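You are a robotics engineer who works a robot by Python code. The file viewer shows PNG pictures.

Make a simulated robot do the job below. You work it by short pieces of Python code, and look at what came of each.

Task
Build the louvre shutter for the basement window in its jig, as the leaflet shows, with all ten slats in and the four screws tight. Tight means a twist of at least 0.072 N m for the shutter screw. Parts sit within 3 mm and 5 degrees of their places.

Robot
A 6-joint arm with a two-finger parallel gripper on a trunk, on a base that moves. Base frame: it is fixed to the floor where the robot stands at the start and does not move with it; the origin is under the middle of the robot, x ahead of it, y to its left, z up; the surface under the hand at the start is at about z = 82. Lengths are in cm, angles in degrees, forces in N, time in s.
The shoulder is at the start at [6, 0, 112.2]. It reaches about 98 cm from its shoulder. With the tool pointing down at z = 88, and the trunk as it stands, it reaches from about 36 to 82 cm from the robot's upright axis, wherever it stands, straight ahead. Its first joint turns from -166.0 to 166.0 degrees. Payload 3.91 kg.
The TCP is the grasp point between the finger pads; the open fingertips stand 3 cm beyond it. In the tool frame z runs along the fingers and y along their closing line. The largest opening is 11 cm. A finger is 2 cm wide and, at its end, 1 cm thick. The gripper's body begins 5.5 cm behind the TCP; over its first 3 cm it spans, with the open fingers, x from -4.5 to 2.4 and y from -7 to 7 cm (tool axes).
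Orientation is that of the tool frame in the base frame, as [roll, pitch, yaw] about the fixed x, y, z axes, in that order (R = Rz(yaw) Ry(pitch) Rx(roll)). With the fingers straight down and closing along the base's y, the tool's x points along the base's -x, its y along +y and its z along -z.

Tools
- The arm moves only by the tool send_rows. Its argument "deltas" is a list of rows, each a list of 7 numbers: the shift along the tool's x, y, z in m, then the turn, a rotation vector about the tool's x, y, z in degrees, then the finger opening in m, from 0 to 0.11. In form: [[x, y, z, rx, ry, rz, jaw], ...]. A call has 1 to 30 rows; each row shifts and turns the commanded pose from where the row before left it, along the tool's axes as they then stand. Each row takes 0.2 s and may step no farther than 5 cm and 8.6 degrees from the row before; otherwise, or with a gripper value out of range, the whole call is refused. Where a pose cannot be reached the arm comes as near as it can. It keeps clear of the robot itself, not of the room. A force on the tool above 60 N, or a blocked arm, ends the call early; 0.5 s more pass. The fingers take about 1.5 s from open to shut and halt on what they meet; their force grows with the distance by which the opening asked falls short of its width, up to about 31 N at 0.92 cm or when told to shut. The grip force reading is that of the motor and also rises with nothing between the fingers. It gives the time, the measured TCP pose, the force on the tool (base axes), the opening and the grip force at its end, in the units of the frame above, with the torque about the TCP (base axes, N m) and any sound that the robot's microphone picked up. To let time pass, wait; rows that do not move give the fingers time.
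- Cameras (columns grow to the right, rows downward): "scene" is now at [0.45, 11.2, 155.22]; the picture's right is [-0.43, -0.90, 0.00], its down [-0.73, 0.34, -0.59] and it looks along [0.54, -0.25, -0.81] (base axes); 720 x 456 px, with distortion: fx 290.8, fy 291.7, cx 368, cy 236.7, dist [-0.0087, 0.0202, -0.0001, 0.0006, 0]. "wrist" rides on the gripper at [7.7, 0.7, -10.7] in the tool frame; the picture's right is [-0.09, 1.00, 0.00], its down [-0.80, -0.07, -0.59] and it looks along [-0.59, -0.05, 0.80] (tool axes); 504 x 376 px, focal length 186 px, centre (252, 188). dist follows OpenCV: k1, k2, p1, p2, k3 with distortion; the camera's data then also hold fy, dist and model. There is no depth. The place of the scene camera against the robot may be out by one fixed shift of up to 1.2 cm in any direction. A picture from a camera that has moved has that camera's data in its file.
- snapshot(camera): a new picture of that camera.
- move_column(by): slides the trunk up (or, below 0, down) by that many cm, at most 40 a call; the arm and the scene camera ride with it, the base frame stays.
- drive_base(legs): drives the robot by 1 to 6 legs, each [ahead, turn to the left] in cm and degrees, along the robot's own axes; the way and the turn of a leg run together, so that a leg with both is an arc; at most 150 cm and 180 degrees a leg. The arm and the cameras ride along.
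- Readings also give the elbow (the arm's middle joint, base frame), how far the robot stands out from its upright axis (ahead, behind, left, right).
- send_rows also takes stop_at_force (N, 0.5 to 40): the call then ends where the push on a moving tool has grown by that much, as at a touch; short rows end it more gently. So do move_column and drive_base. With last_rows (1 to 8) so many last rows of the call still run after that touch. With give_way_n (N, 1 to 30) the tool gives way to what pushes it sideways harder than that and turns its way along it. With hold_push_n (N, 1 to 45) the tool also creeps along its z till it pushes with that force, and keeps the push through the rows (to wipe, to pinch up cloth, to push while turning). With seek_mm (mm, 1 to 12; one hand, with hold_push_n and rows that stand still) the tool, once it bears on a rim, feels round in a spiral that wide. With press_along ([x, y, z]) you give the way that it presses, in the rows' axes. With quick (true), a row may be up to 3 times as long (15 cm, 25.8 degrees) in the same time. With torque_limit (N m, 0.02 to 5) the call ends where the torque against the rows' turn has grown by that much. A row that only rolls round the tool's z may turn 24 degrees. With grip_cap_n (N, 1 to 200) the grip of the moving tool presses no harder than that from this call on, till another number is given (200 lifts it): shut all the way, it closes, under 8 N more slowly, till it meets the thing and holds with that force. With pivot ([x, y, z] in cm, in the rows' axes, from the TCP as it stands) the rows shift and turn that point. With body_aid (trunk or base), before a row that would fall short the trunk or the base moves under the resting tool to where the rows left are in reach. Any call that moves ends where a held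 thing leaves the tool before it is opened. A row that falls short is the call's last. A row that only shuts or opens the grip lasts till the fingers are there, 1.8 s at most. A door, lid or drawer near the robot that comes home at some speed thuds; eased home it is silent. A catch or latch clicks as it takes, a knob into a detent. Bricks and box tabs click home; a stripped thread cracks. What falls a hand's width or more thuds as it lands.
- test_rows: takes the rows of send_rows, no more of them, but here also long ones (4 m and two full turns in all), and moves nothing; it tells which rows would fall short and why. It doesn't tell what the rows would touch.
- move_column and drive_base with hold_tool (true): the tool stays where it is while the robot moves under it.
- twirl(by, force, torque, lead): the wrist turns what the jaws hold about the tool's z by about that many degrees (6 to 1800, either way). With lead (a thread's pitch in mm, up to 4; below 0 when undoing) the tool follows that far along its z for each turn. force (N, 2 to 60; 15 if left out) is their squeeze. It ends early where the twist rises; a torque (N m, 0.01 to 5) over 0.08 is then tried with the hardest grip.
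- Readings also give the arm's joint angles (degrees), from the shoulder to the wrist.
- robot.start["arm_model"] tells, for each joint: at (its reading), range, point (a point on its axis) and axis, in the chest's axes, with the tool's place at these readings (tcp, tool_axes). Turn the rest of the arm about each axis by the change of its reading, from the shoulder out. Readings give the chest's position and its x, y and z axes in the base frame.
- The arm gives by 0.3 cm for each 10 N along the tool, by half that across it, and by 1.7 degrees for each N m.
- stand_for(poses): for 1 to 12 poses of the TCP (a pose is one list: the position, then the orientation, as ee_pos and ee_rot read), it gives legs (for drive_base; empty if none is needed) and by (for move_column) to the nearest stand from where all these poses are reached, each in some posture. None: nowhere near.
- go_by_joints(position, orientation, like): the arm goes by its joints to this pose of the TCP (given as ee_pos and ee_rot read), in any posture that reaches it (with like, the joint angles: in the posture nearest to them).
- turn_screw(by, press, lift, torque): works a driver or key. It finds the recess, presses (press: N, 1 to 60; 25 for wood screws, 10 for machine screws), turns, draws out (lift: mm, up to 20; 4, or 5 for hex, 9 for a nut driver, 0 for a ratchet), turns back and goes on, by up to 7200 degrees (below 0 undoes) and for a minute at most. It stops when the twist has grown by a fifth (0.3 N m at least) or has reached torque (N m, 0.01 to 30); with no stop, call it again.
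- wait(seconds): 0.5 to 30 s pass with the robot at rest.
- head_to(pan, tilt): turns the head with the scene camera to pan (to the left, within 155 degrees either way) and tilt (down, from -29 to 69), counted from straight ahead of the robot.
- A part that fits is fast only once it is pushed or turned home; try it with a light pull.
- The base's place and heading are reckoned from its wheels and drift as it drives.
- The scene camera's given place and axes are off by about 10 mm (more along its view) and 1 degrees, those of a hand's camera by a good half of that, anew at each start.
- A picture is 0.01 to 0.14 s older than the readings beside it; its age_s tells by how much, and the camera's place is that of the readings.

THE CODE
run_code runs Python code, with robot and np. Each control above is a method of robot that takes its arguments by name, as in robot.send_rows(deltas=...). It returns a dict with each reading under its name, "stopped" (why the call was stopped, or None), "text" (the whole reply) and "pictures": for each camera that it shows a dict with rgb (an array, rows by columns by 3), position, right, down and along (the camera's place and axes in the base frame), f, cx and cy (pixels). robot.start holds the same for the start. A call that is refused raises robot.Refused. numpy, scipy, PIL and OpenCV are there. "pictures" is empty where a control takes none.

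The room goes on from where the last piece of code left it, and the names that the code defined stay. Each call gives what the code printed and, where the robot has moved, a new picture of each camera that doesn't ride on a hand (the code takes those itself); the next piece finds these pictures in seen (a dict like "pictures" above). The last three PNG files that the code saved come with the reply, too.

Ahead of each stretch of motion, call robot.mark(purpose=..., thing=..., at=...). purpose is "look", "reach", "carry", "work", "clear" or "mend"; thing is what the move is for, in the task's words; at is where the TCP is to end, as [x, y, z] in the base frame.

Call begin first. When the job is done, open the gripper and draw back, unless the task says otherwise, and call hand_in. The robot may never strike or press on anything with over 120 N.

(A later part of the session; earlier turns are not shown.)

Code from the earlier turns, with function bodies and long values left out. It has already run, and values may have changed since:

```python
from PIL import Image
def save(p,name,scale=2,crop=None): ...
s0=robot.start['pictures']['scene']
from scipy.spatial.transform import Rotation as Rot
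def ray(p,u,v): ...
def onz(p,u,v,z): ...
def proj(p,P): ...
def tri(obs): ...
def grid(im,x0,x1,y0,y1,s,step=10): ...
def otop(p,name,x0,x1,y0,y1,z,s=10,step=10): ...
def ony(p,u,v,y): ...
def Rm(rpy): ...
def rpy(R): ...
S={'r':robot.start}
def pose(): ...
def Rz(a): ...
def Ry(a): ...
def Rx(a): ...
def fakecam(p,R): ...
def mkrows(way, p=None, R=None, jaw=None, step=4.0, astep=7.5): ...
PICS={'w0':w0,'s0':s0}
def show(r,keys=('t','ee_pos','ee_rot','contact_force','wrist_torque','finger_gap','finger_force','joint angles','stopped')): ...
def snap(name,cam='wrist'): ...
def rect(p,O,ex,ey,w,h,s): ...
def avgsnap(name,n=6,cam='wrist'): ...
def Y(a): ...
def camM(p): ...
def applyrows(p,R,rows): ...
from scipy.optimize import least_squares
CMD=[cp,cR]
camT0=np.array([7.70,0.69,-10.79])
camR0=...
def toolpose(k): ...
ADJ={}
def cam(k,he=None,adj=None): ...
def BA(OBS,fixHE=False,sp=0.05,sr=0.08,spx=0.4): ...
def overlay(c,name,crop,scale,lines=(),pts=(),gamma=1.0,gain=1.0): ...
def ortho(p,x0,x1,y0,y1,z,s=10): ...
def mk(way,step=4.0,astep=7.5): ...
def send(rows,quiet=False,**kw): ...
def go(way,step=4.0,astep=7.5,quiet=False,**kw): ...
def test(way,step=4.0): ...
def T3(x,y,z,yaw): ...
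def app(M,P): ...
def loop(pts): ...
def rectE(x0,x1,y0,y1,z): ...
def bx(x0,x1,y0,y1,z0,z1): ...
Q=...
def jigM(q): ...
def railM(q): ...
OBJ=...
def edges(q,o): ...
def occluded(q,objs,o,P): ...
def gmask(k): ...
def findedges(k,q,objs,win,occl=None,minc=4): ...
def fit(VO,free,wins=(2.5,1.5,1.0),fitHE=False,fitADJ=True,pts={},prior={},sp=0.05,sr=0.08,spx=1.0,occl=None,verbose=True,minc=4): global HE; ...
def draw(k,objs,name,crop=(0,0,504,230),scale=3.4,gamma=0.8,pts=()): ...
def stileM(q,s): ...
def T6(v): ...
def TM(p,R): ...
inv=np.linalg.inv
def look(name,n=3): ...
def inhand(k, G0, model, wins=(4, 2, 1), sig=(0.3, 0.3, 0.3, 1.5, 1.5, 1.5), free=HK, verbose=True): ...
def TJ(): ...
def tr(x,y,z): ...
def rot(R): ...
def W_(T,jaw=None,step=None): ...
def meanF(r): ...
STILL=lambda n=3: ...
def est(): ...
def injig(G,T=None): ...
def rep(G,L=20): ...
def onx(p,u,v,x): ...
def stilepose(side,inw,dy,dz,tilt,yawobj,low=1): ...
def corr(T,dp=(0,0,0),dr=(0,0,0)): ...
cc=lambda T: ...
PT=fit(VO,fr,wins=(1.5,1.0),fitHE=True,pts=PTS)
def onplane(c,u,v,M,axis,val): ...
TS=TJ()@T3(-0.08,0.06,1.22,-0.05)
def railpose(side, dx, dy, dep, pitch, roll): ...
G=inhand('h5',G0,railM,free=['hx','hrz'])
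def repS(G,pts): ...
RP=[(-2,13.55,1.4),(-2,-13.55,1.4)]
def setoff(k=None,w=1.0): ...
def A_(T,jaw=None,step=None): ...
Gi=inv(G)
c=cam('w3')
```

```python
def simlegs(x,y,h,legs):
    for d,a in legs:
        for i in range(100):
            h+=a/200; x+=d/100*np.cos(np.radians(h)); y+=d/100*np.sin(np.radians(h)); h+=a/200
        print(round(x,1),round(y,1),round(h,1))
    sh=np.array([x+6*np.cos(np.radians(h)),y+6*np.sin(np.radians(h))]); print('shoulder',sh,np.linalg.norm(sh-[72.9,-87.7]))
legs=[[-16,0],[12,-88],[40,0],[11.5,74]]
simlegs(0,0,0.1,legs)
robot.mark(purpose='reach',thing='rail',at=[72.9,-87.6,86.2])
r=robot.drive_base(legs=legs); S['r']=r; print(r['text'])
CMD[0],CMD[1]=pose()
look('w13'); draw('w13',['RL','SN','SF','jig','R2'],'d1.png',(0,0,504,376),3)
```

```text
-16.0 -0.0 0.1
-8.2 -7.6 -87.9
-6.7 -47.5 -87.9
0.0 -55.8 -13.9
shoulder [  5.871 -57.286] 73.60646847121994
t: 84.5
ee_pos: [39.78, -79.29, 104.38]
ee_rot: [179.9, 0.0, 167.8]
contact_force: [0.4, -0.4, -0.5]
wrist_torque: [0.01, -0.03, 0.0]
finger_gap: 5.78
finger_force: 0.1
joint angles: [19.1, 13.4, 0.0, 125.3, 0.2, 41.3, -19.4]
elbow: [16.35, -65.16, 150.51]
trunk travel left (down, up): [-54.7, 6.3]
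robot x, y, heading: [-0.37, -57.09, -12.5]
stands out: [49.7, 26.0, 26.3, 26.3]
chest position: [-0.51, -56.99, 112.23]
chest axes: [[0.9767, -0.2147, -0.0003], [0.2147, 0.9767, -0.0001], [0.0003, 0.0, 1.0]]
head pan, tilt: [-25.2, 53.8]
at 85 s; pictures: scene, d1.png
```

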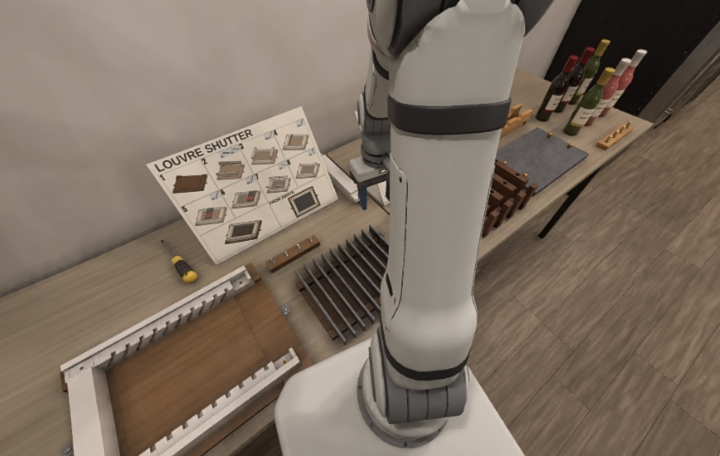

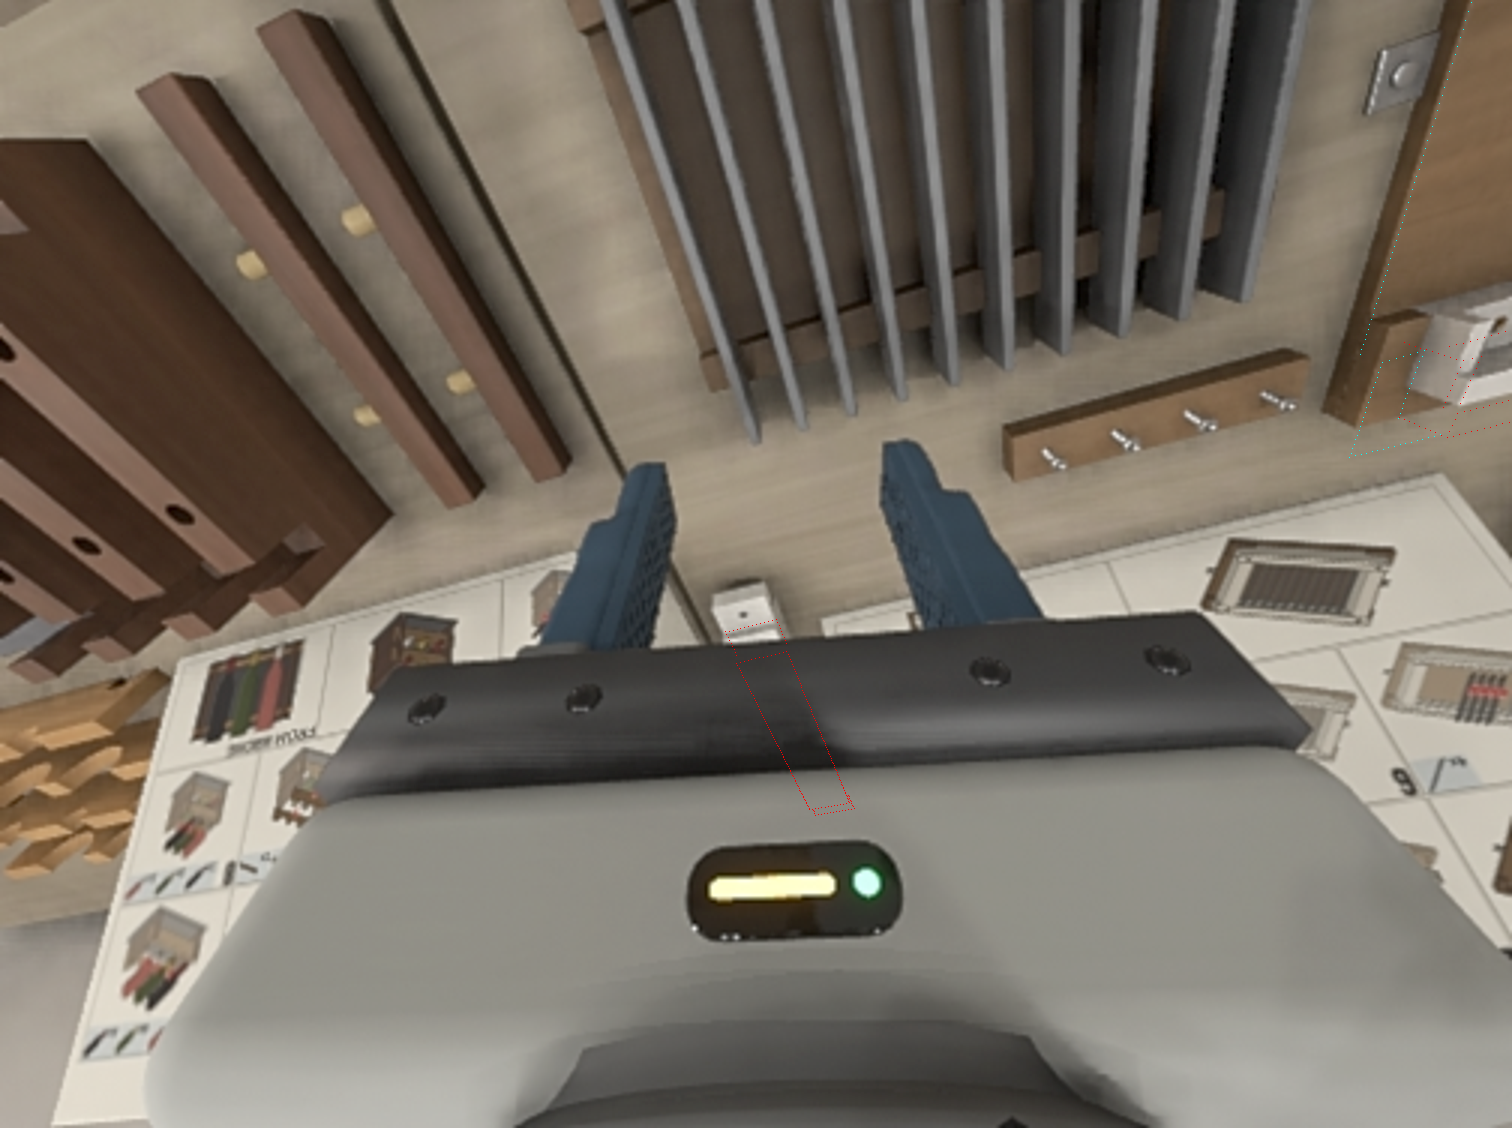

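```python
FR=[np.eye(4)]   # my frame = FR @ reported frame
_toolpose=toolpose
def toolpose(k):
    p,R=_toolpose(k) if False else (None,None)
    P=PICS[k]; p,R=P['tcp']; R2=camM(P)@camR0.T
    Rm_=Rot.from_rotvec(0.5*Rot.from_matrix(R2@R.T).as_rotvec()).as_matrix()@R
    p2=np.array(P['position'])-Rm_@camT0; F=P.get('F',np.eye(4))
    return app(F,(p+p2)/2),F[:3,:3]@Rm_
def rawpose(): return np.array(S['r']['ee_pos'],float),Rm(S['r']['ee_rot'])
def pose():
    p,R=rawpose(); return app(FR[0],p),FR[0][:3,:3]@R
def avgsnap(name,n=6,cam='wrist'):
    ps=[robot.snapshot(camera=cam)['pictures'][cam] for i in range(n)]
    p=dict(ps[-1]); p['rgb']=np.clip(np.mean([q['rgb'].astype(float) for q in ps],0)+0.5,0,255).astype(np.uint8); p['tcp']=rawpose(); p['F']=FR[0].copy(); PICS[name]=p; ADJ.pop(name,None); return p
def mark(purpose,thing,at): robot.mark(purpose=purpose,thing=thing,at=[round(float(v),1) for v in app(inv(FR[0]),np.array(at,float))])
def reframe(D,views):
    # apply a further correction D to my frame
    FR[0]=D@FR[0]; CMD[0]=app(D,CMD[0]); CMD[1]=D[:3,:3]@CMD[1]
    for k in views: PICS[k]['F']=D@PICS[k].get('F',np.eye(4)); PICS[k].pop('tp',None); ADJ.pop(k,None)
def relocate(k,marks):
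    c=cam(k); p0=c['tool'][0]
    def D(x): return tr(p0[0]+x[0],p0[1]+x[1],0)@rot(Rz(x[2]))@tr(-p0[0],-p0[1],0)
    s=least_squares(lambda x:np.concatenate([proj(c,app(inv(D(x)),P))[0]-np.array(uv)/3 for P,uv in marks]),np.zeros(3),loss='soft_l1')
    print('shift',s.x,'res',s.fun); return D(s.x)
FRo=app(TJ(),(16.95,-21.96,2.44))
D=relocate('w13',[(PT['r2h'],(743,614)),(PT['leafR'],(821,621)),(PT['leafL'],(1440,474)),(FRo,(1358,424)),(PT['tabR'],(1401,73))])
reframe(D,['w13']); print(pose(), app(FR[0],[-0.37,-57.09,0]), rpy(FR[0][:3,:3]))
otop(cam('w13'),'o1.png',25,70,-100,-42,86.3,24,5)
```

```text
shift [2.388 0.194 0.54 ] res [ 0.117  0.266  0.023 -0.433  0.455 -0.519 -1.335  1.288  0.252 -0.196]
(array([ 42.167, -79.096, 104.38 ]), array([[-0.979,  0.202,  0.   ],
       [ 0.202,  0.979,  0.002],
       [-0.   ,  0.002, -1.   ]])) [  1.81  -57.275   0.   ] [0.   0.   0.54]
at 85 s; pictures: o1.png
```

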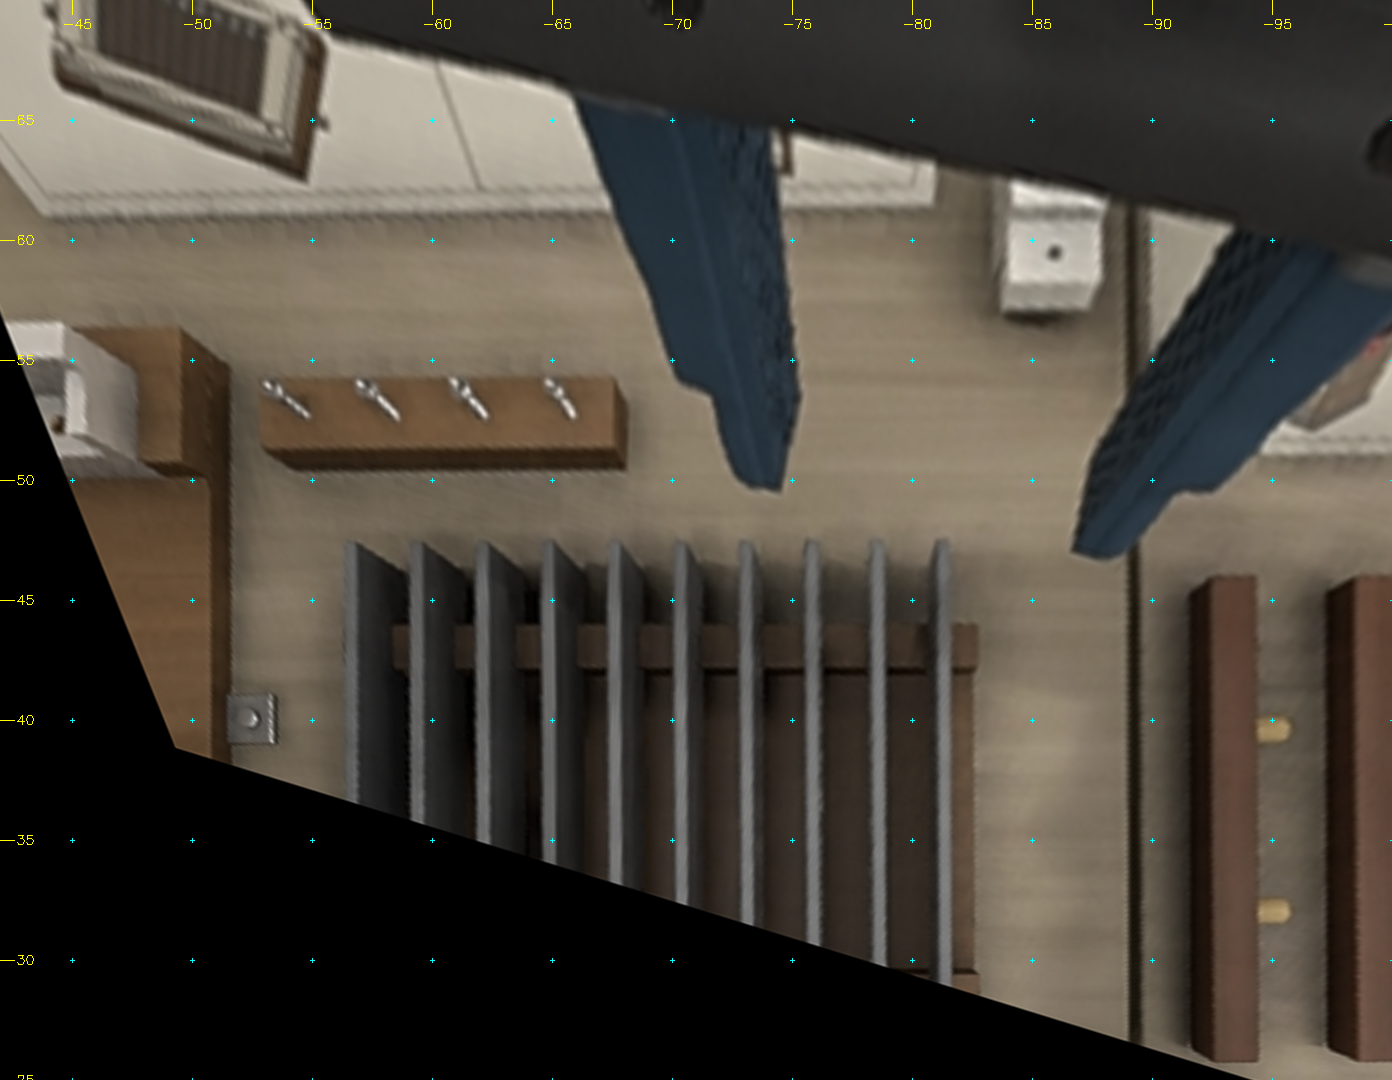

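```python
for n,uv in dict(capL=(611,110),capL2=(622,150),wristR=(756,170),cylL=(652,215),cylR=(760,205),fingL=(690,463),fingR=(825,420),housL=(643,305),housR=(805,290),foreR=(778,110),foreL=(640,40)).items():
    print(n,onx(s0,uv[0]/2.5,uv[1]/2.5,49.8))
save(s0,'d1.png',8,crop=(230,0,360,195))
way=[([60,-84.5,105],Y(0),None)]
test(way+[([70.5,-85.5,105],Y(0),None),([72.9,-87.6,103],None,None),([72.9,-87.6,87],None,None)])
mark('reach','rail',[72.9,-87.6,87])
go(way); look('w14'); draw('w14',['R2'],'d2.png',(0,0,504,376),3)
```

```text
capL [ 49.8     7.334 138.035]
capL2 [ 49.8     7.407 135.984]
wristR [ 49.8    -0.316 133.461]
cylL [ 49.8     6.811 132.1  ]
cylR [ 49.8    -0.181 131.29 ]
fingL [ 49.8     9.614 111.849]
fingR [ 49.8    -2.662 112.047]
housL [ 49.8     9.123 126.462]
housR [ 49.8    -2.462 124.584]
foreR [ 49.8    -2.319 136.554]
foreL [ 49.8     4.766 140.952]
every row is in reach
t: 86.0 | ee_pos: [57.34, -84.76, 104.95] | ee_rot: [179.9, -0.5, 179.2] | contact_force: [-0.5, 0.5, 0.0] | wrist_torque: [0.0, 0.01, 0.01] | finger_gap: 5.78 | finger_force: 0.0 | joint angles: [14.6, 34.5, 0.0, 89.5, -0.2, 56.4, -26.0] | stopped: None
   >> joints allow a turn about the tool's z of: [200.0, -140.0]
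   meas-cmd [-0.222  0.1   -0.05 ] [ 0.101  0.5   -0.26 ]
at 86 s; pictures: scene, d1.png, d2.png
```

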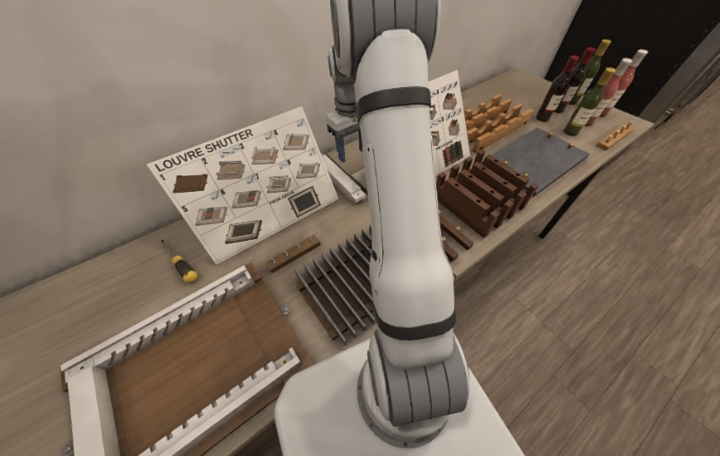

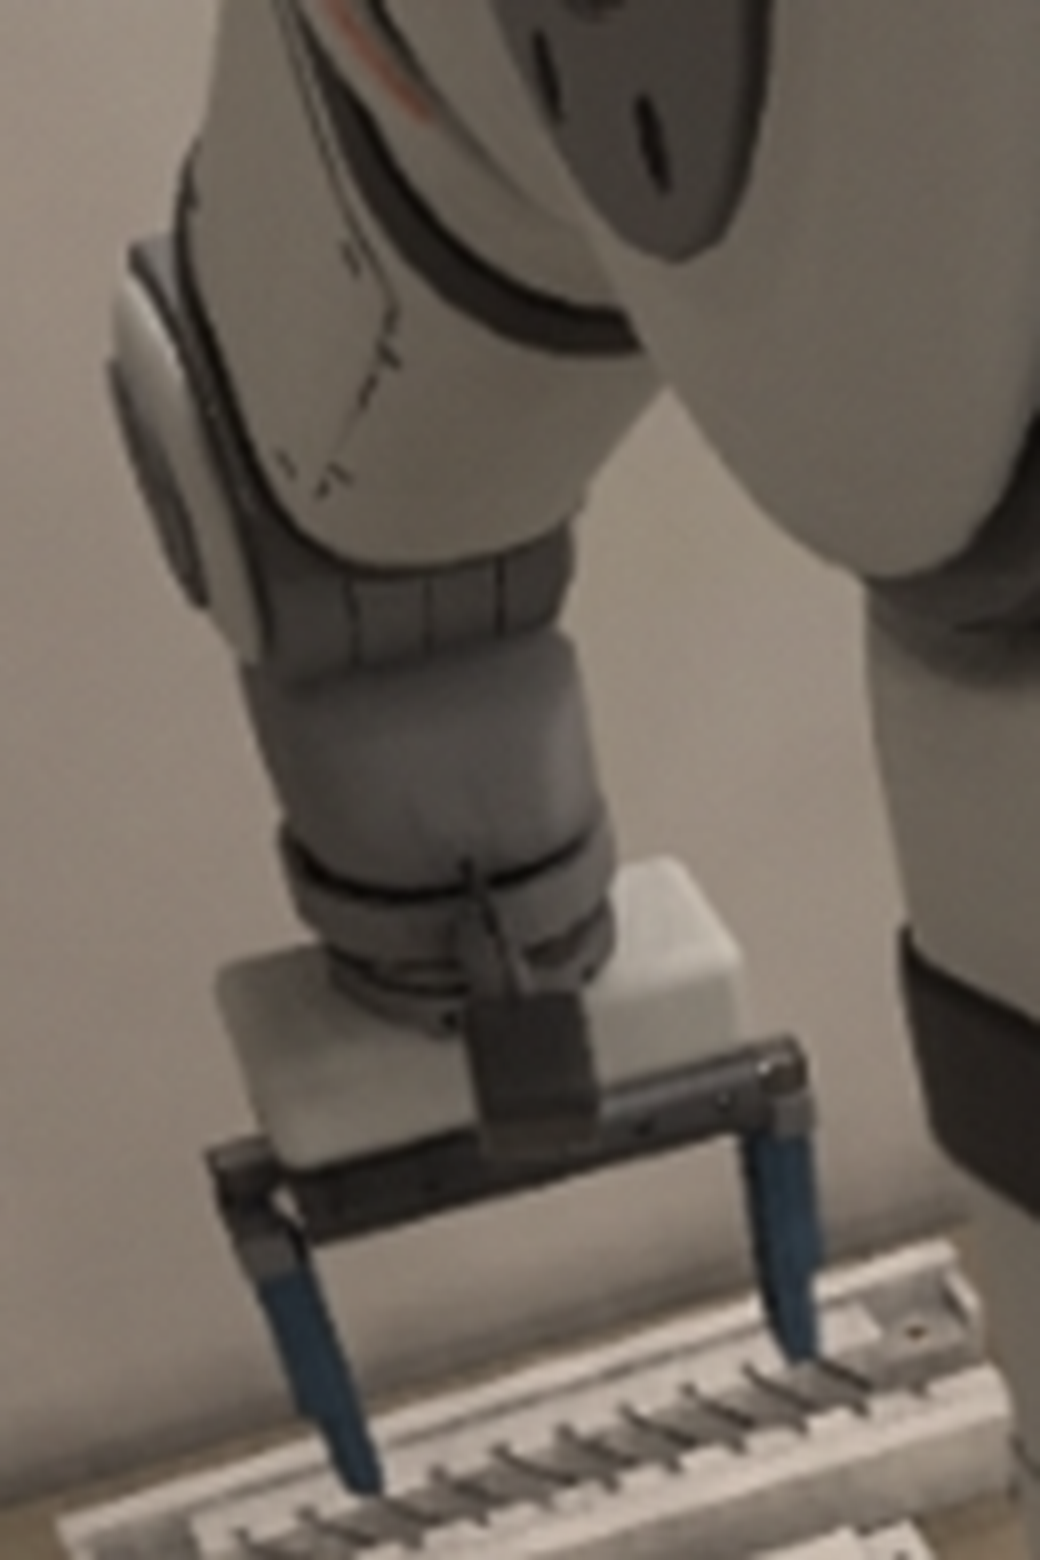

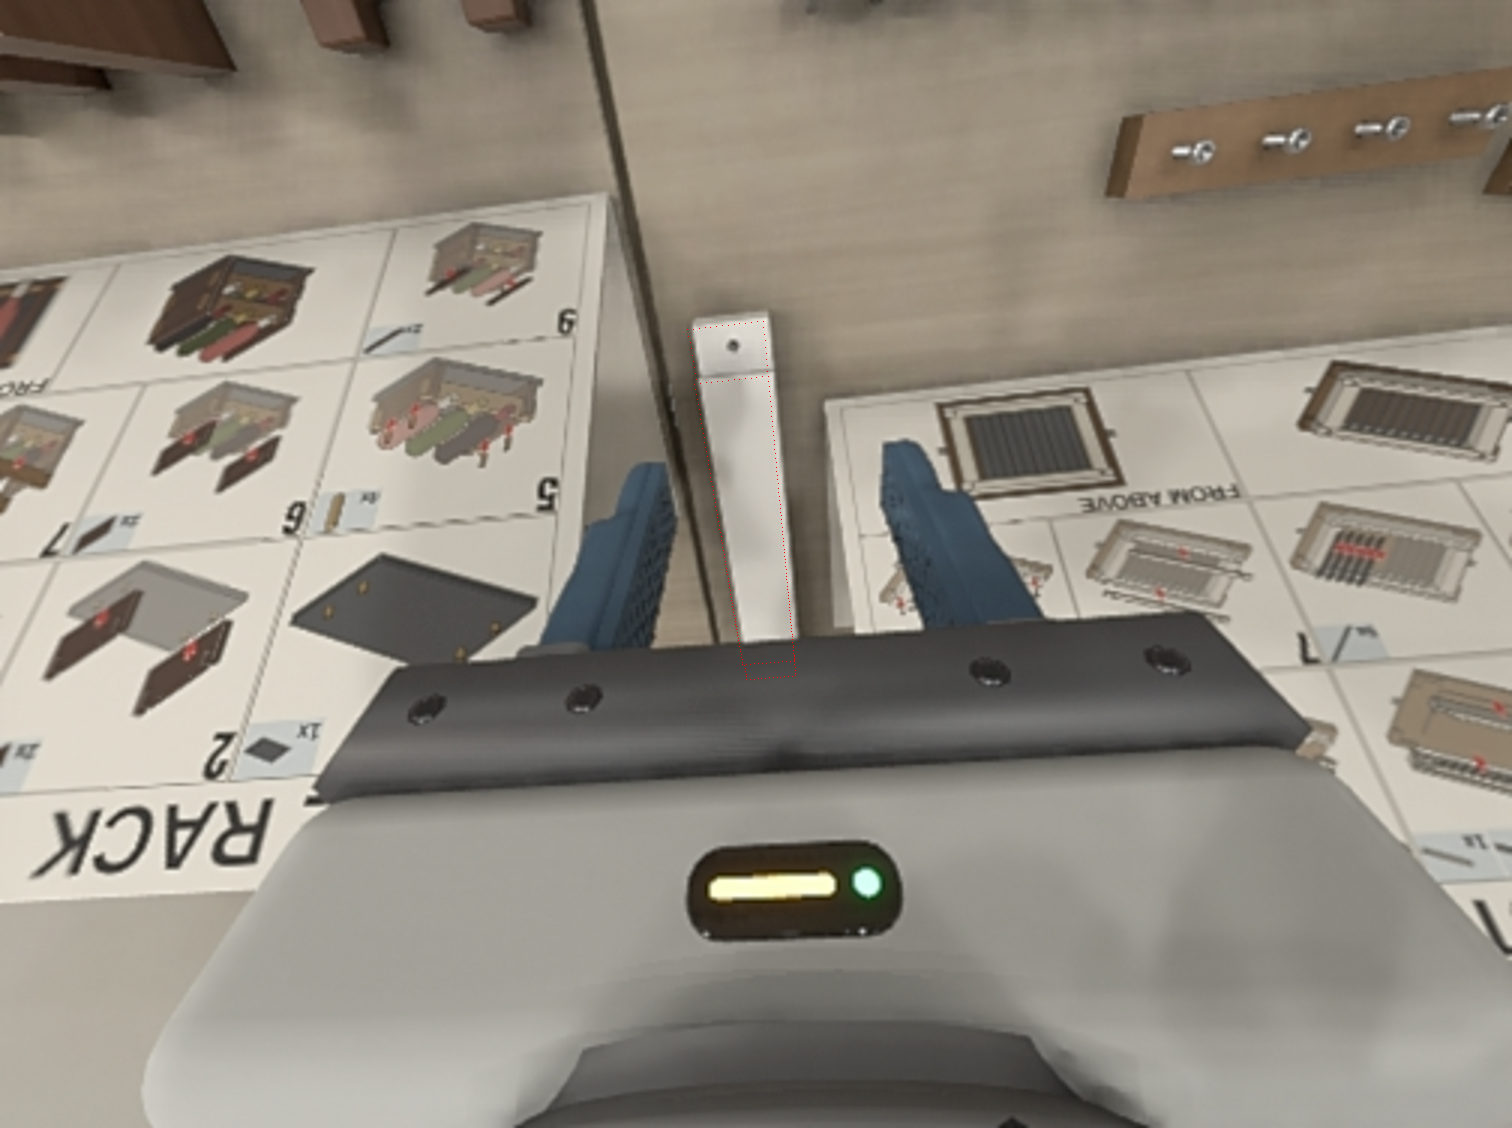

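```python
fit({'w14':['R2']},['R2x','R2y','R2yaw'],wins=(2,1,1),fitADJ=False)
def onboard(c,u,v,x0):
    M=tr(x0,0,82.45)@rot(Ry(30)); return app(M,onplane(c,u/3,v/3,M,0,0))
c=cam('w14'); print([onboard(c,u,v,65.0) for u,v in((824,401),(857,630))],[onboard(c,u,v,53.3) for u,v in((609,193),(563,590))])
g4=np.array([Q['R2x']+0.15,-87.45,87.0]); Rg4=Y(Q['R2yaw']-90)
go([([70.5,-85.6,105],Rg4,None),(g4+[0,0,17],None,None,2.0)]); look('w15'); draw('w15',['R2'],'d2.png',(0,0,504,376),3)
```

```text
R2x=72.72(0.02)  R2y=-86.12(0.02)  R2yaw=90.53(0.13)
w14/R2:n152 med0.19
[array([ 64.916, -81.238,  82.305]), array([ 72.264, -81.032,  95.031])] [array([ 53.123, -91.729,  82.144]), array([ 63.851, -92.193, 100.725])]
t: 88.2 | ee_pos: [70.3, -87.96, 103.99] | ee_rot: [179.7, 0.1, -179.9] | contact_force: [0.8, 0.0, 0.3] | wrist_torque: [-0.01, 0.0, 0.01] | finger_gap: 5.78 | finger_force: 0.1 | joint angles: [12.3, 54.8, 0.0, 52.9, 0.2, 72.2, -24.8] | stopped: None
   >> joints allow a turn about the tool's z of: [190.0, -140.0]
   meas-cmd [-0.103 -0.028 -0.01 ] [ 0.301 -0.097  0.108]
at 88 s; pictures: scene, d2.png
```

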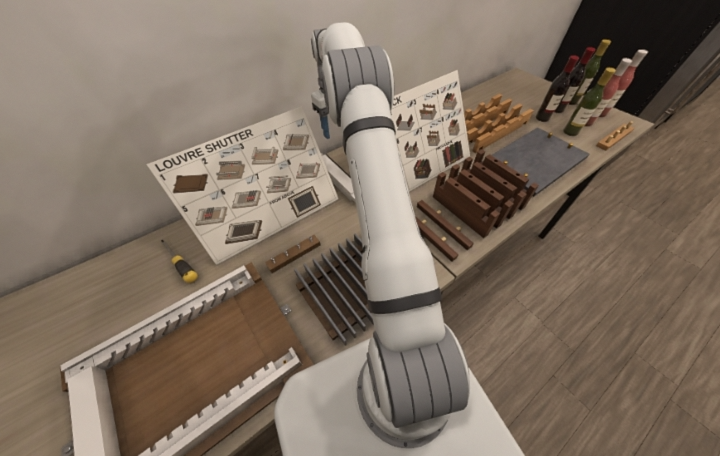

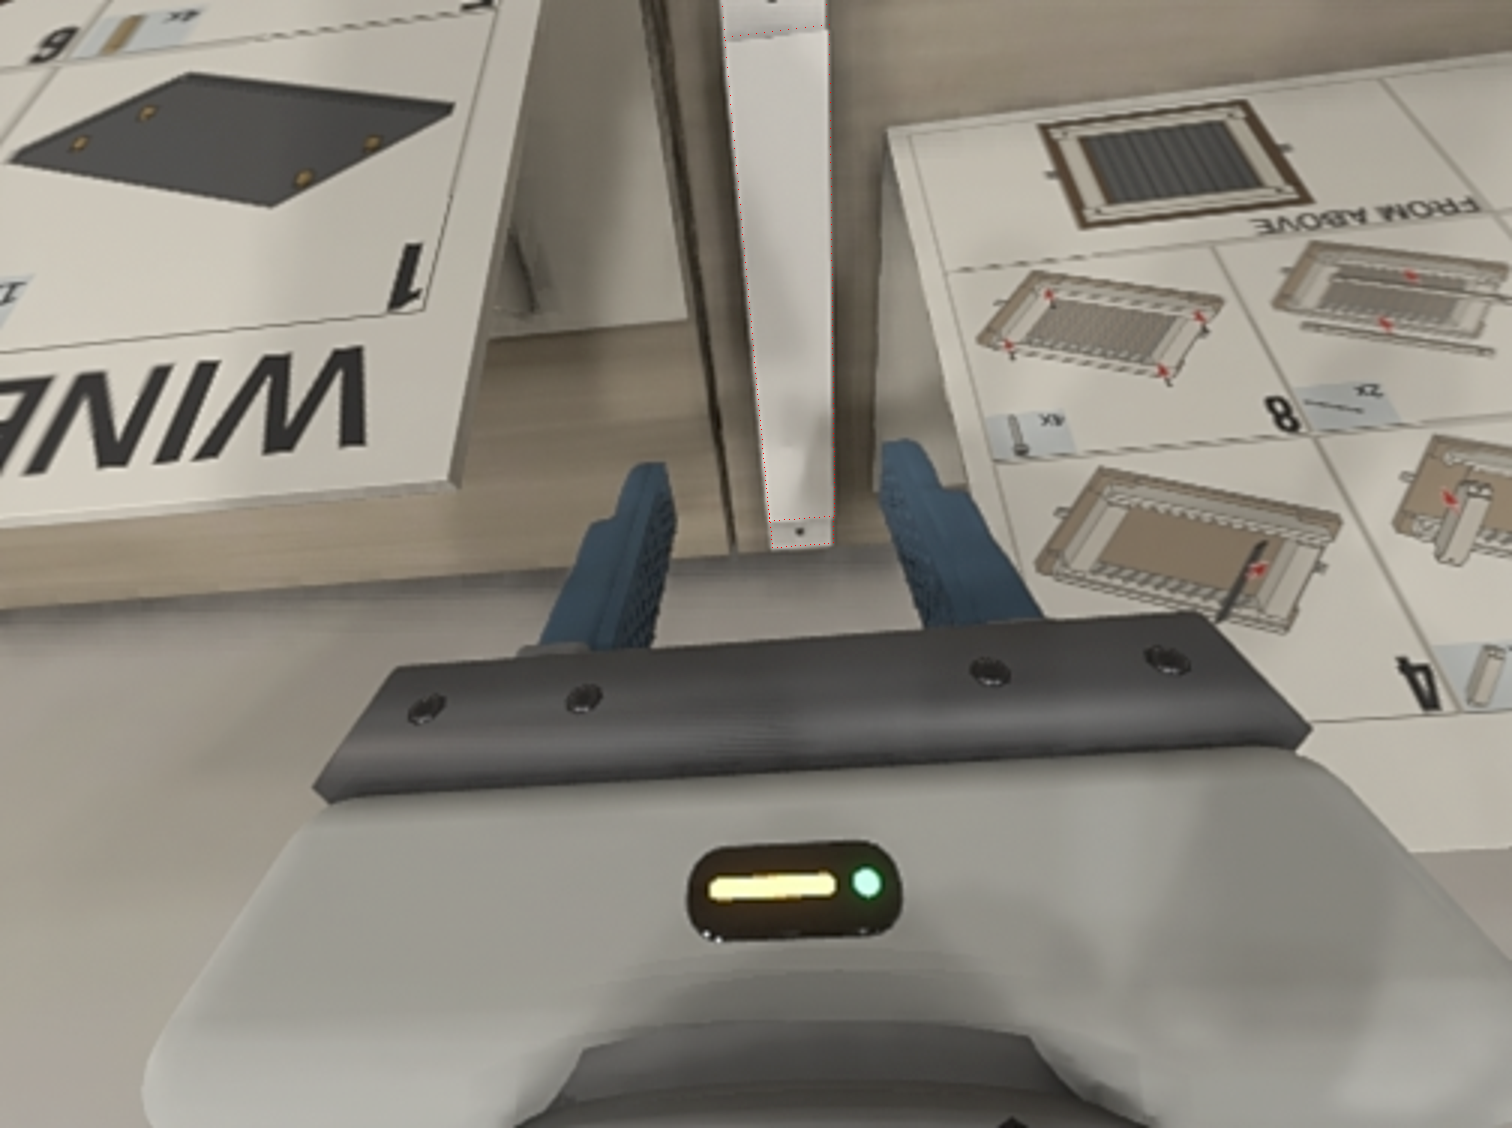

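```python
fit({'w15':['R2']},['R2x','R2y','R2yaw'],wins=(2,1,1),fitADJ=False)
c=cam('w15'); print([onboard(c,u,v,65.0) for u,v in((887,128),(945,272*1+120),(1018,565))],[onboard(c,u,v,53.3) for u,v in((530,0),(455,483))])
print(tri([(cam('w2'),47/3,669/3),(c,455/3,485/3)]))
g4=np.array([Q['R2x']+0.15,-87.35,87.0]); Rg4=Y(Q['R2yaw']-90)
go([(g4+[0,0,9],Rg4,7.4,1.5),(g4,None,None,1.0)],stop_at_force=4); look('w16'); draw('w16',['R2'],'d2.png',(0,0,504,376),3)
```

```text
R2x=72.88(0.01)  R2y=-86.20(0.01)  R2yaw=90.43(0.07)
w15/R2:n286 med0.23
[array([ 65.041, -81.252,  82.522]), array([ 72.611, -81.316,  95.632]), array([ 75.955, -80.314, 101.424])] [array([ 62.216, -92.023,  97.893]), array([ 68.301, -91.631, 108.433])]
(array([ 68.313, -91.663, 108.424]), [array([0.3, 0. ]), array([-0.6, -0.5])])
t: 95.4 | ee_pos: [70.57, -87.67, 86.95] | ee_rot: [179.7, 0.1, -179.9] | contact_force: [0.2, 0.1, -0.6] | wrist_torque: [-0.01, -0.01, -0.01] | finger_gap: 7.38 | finger_force: 0.0 | joint angles: [12.0, 67.0, 0.0, 55.8, 0.2, 57.2, -24.5] | stopped: None
   >> joints allow a turn about the tool's z of: [190.0, -140.0]
   meas-cmd [ 0.004  0.165 -0.05 ] [ 0.301 -0.097  0.208]
at 95 s; pictures: scene, d2.png
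```

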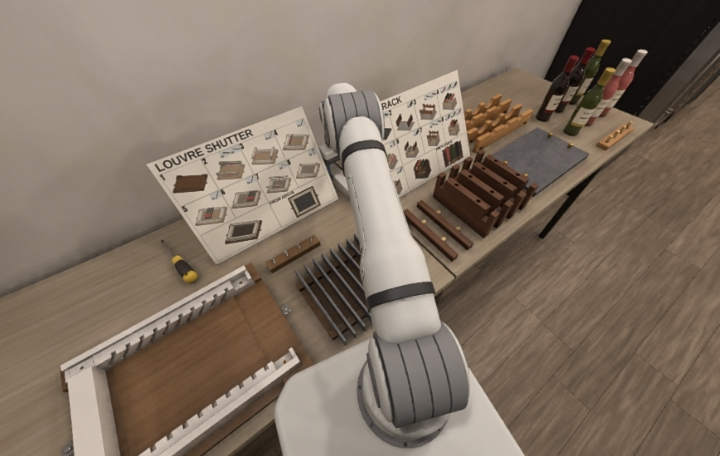

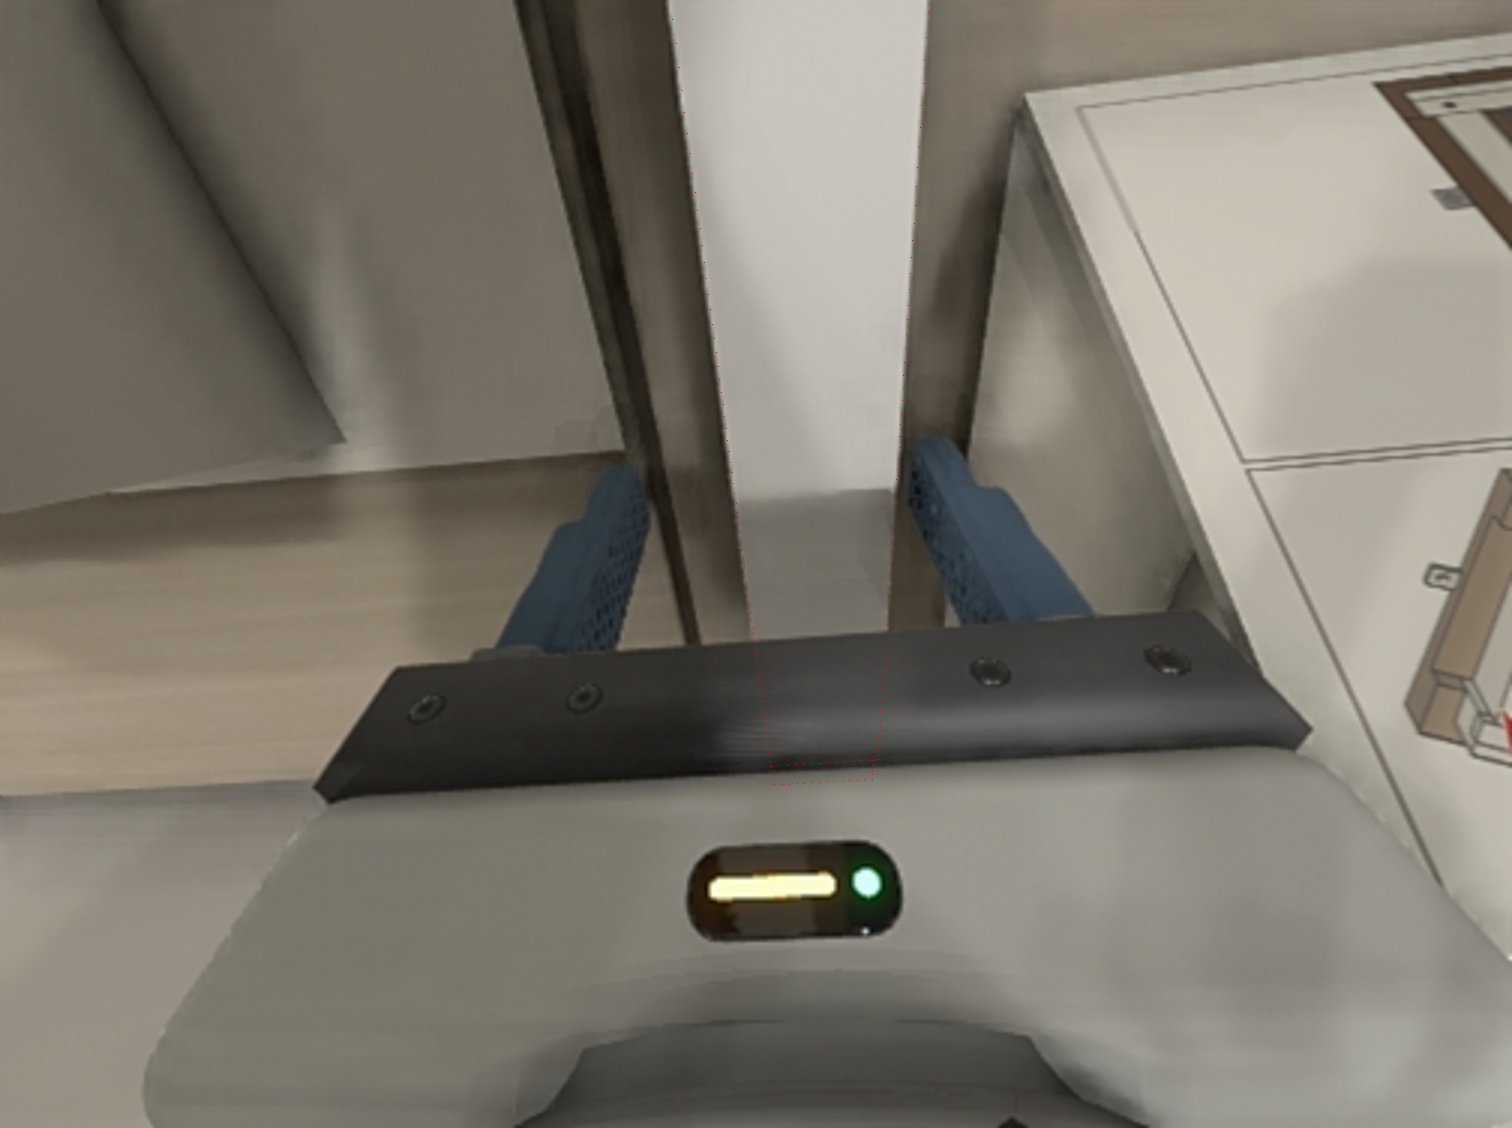

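```python
G0=inv(TM(*cam('w16')['tool']))@OBJ['R2'](Q)[0]; print(G0)
G0[1,3]=0.0
go([(None,None,0.0)])
mark('carry','rail',[40.7,-43,88.5])
p=CMD[0].copy()
go([(p+[0,0,2],None,None,1.0),(p+[0,0,17.5],None,None,2.5),([68,-85.8,105.5],None,None,2.5),([58,-82,105.5],None,None),([50.5,-68,105],Y(-12),None)])
look('h7'); G=inhand('h7',G0,railM,free=['hx','hrz','hz']); draw('h7',['H'],'d1.png')
```

```text
[[-0.003  1.    -0.001  0.112]
 [ 1.     0.003  0.004  0.973]
 [ 0.004 -0.001 -1.     5.002]
 [ 0.     0.     0.     1.   ]]
t: 96.7 | ee_pos: [70.55, -87.7, 86.98] | ee_rot: [179.8, 0.0, -179.9] | contact_force: [-1.5, -0.9, 1.3] | wrist_torque: [0.0, -0.01, -0.04] | finger_gap: 3.98 | finger_force: 30.6 | joint angles: [12.0, 67.0, 0.0, 55.8, 0.1, 57.2, -24.5] | stopped: None
   >> mean force: [-0.21, 0.28, 0.33] / joints allow a turn about the tool's z of: [190.0, -140.0]
   meas-cmd [-0.016  0.135 -0.02 ] [0.2   0.002 0.208]
t: 101.1 | ee_pos: [48.3, -68.39, 104.9] | ee_rot: [-179.9, -0.1, 167.6] | contact_force: [0.0, 0.7, -1.7] | wrist_torque: [-0.03, 0.0, 0.01] | finger_gap: 3.98 | finger_force: 31.0 | joint angles: [0.8, 17.3, 0.0, 118.5, -0.1, 44.4, -0.8] | stopped: None
   >> joints allow a turn about the tool's z of: [170.0, -170.0]
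   meas-cmd [ 0.084 -0.116 -0.1  ] [-0.077  0.119  0.14 ]
hx=-0.01(0.01)  hrz=0.53(0.10)  hz=0.09(0.03)
h7/H:n150 med0.12
at 101 s; pictures: scene, d1.png
```

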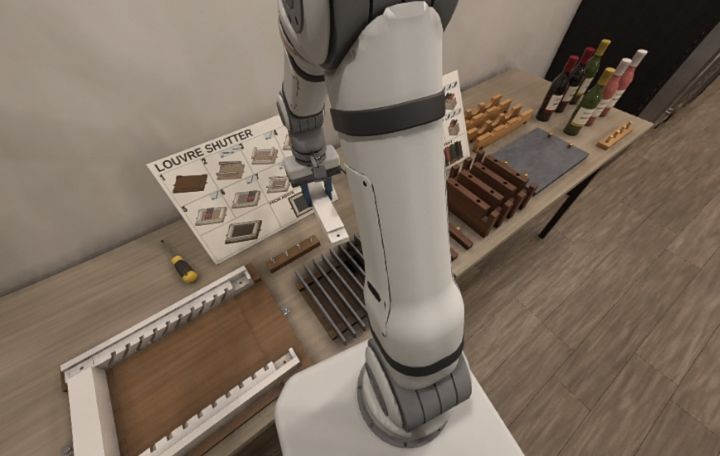

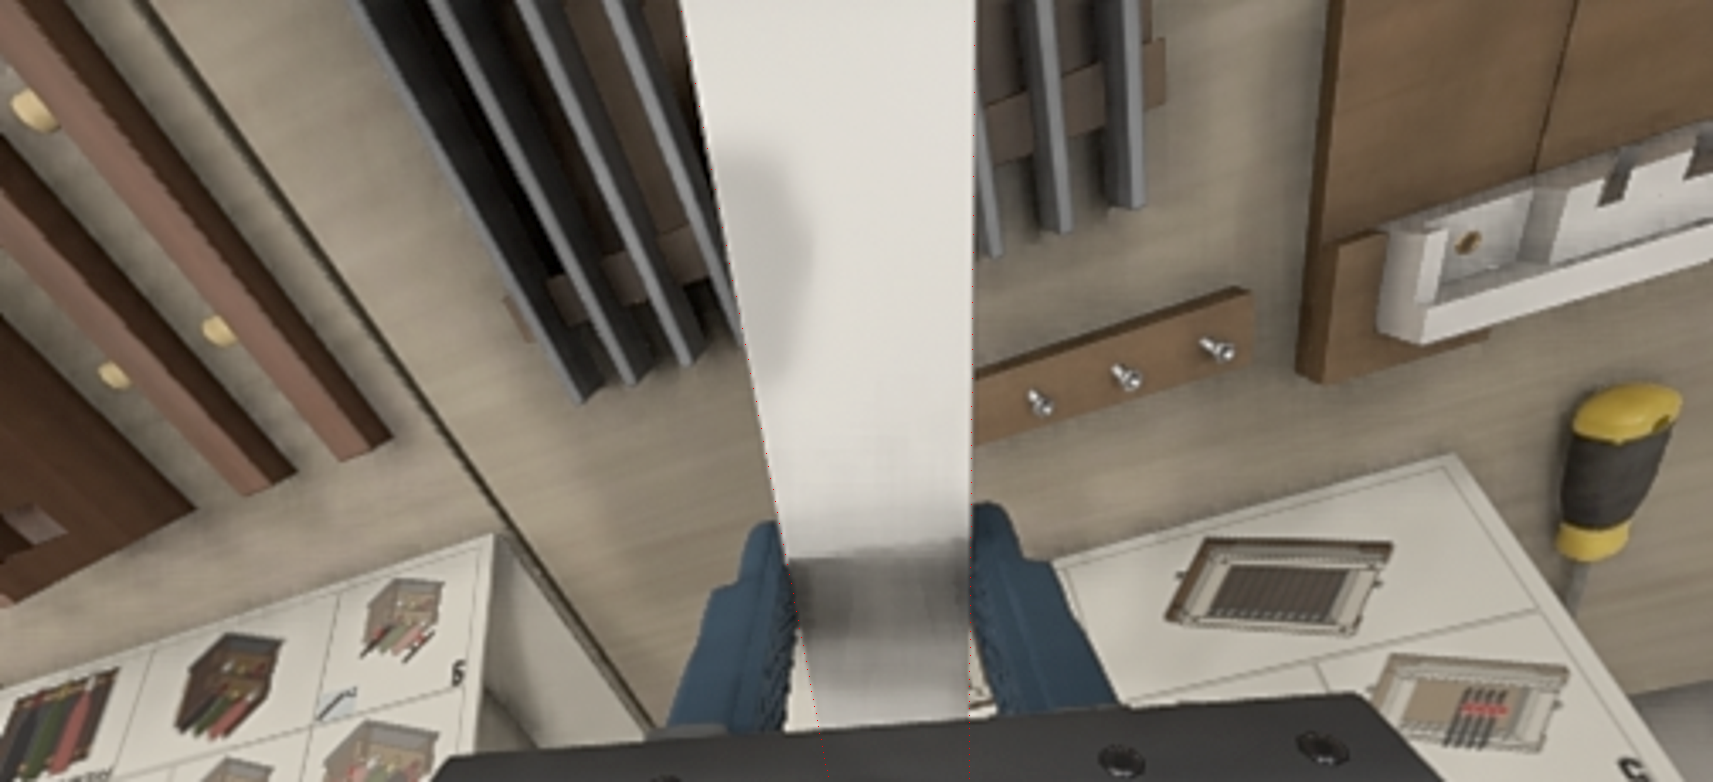

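```python
legs=[[-4,0],[-9,-76],[-24,0],[0,70]]
simlegs(1.8,-57.3,-12,legs)
r=robot.drive_base(legs=legs); S['r']=r; print(r['text'])
CMD[0],CMD[1]=pose()
look('w17'); draw('w17',['RL','SN','SF','jig'],'d1.png',(0,0,504,376),3)
```

```text
-2.1 -56.5 -12.0
-7.5 -50.1 -88.0
-8.3 -26.1 -88.0
-8.3 -26.1 -18.0
shoulder [ -2.614 -27.937] 96.30153430068869
t: 110.5
ee_pos: [37.31, -44.2, 104.69]
ee_rot: [-179.9, -0.1, 161.4]
contact_force: [0.4, -0.2, -0.5]
wrist_torque: [-0.05, -0.03, 0.01]
finger_gap: 3.98
finger_force: 31.2
joint angles: [0.8, 17.3, 0.0, 118.5, -0.2, 44.3, -0.8]
elbow: [10.34, -34.56, 149.42]
trunk travel left (down, up): [-54.7, 6.3]
robot x, y, heading: [-9.98, -27.48, -18.8]
stands out: [54.7, 26.0, 26.3, 26.3]
chest position: [-9.8, -27.64, 112.03]
chest axes: [[0.948, -0.3182, -0.0003], [0.3182, 0.948, -0.0001], [0.0003, 0.0, 1.0]]
head pan, tilt: [-25.2, 53.8]
at 111 s; pictures: scene, d1.png
```

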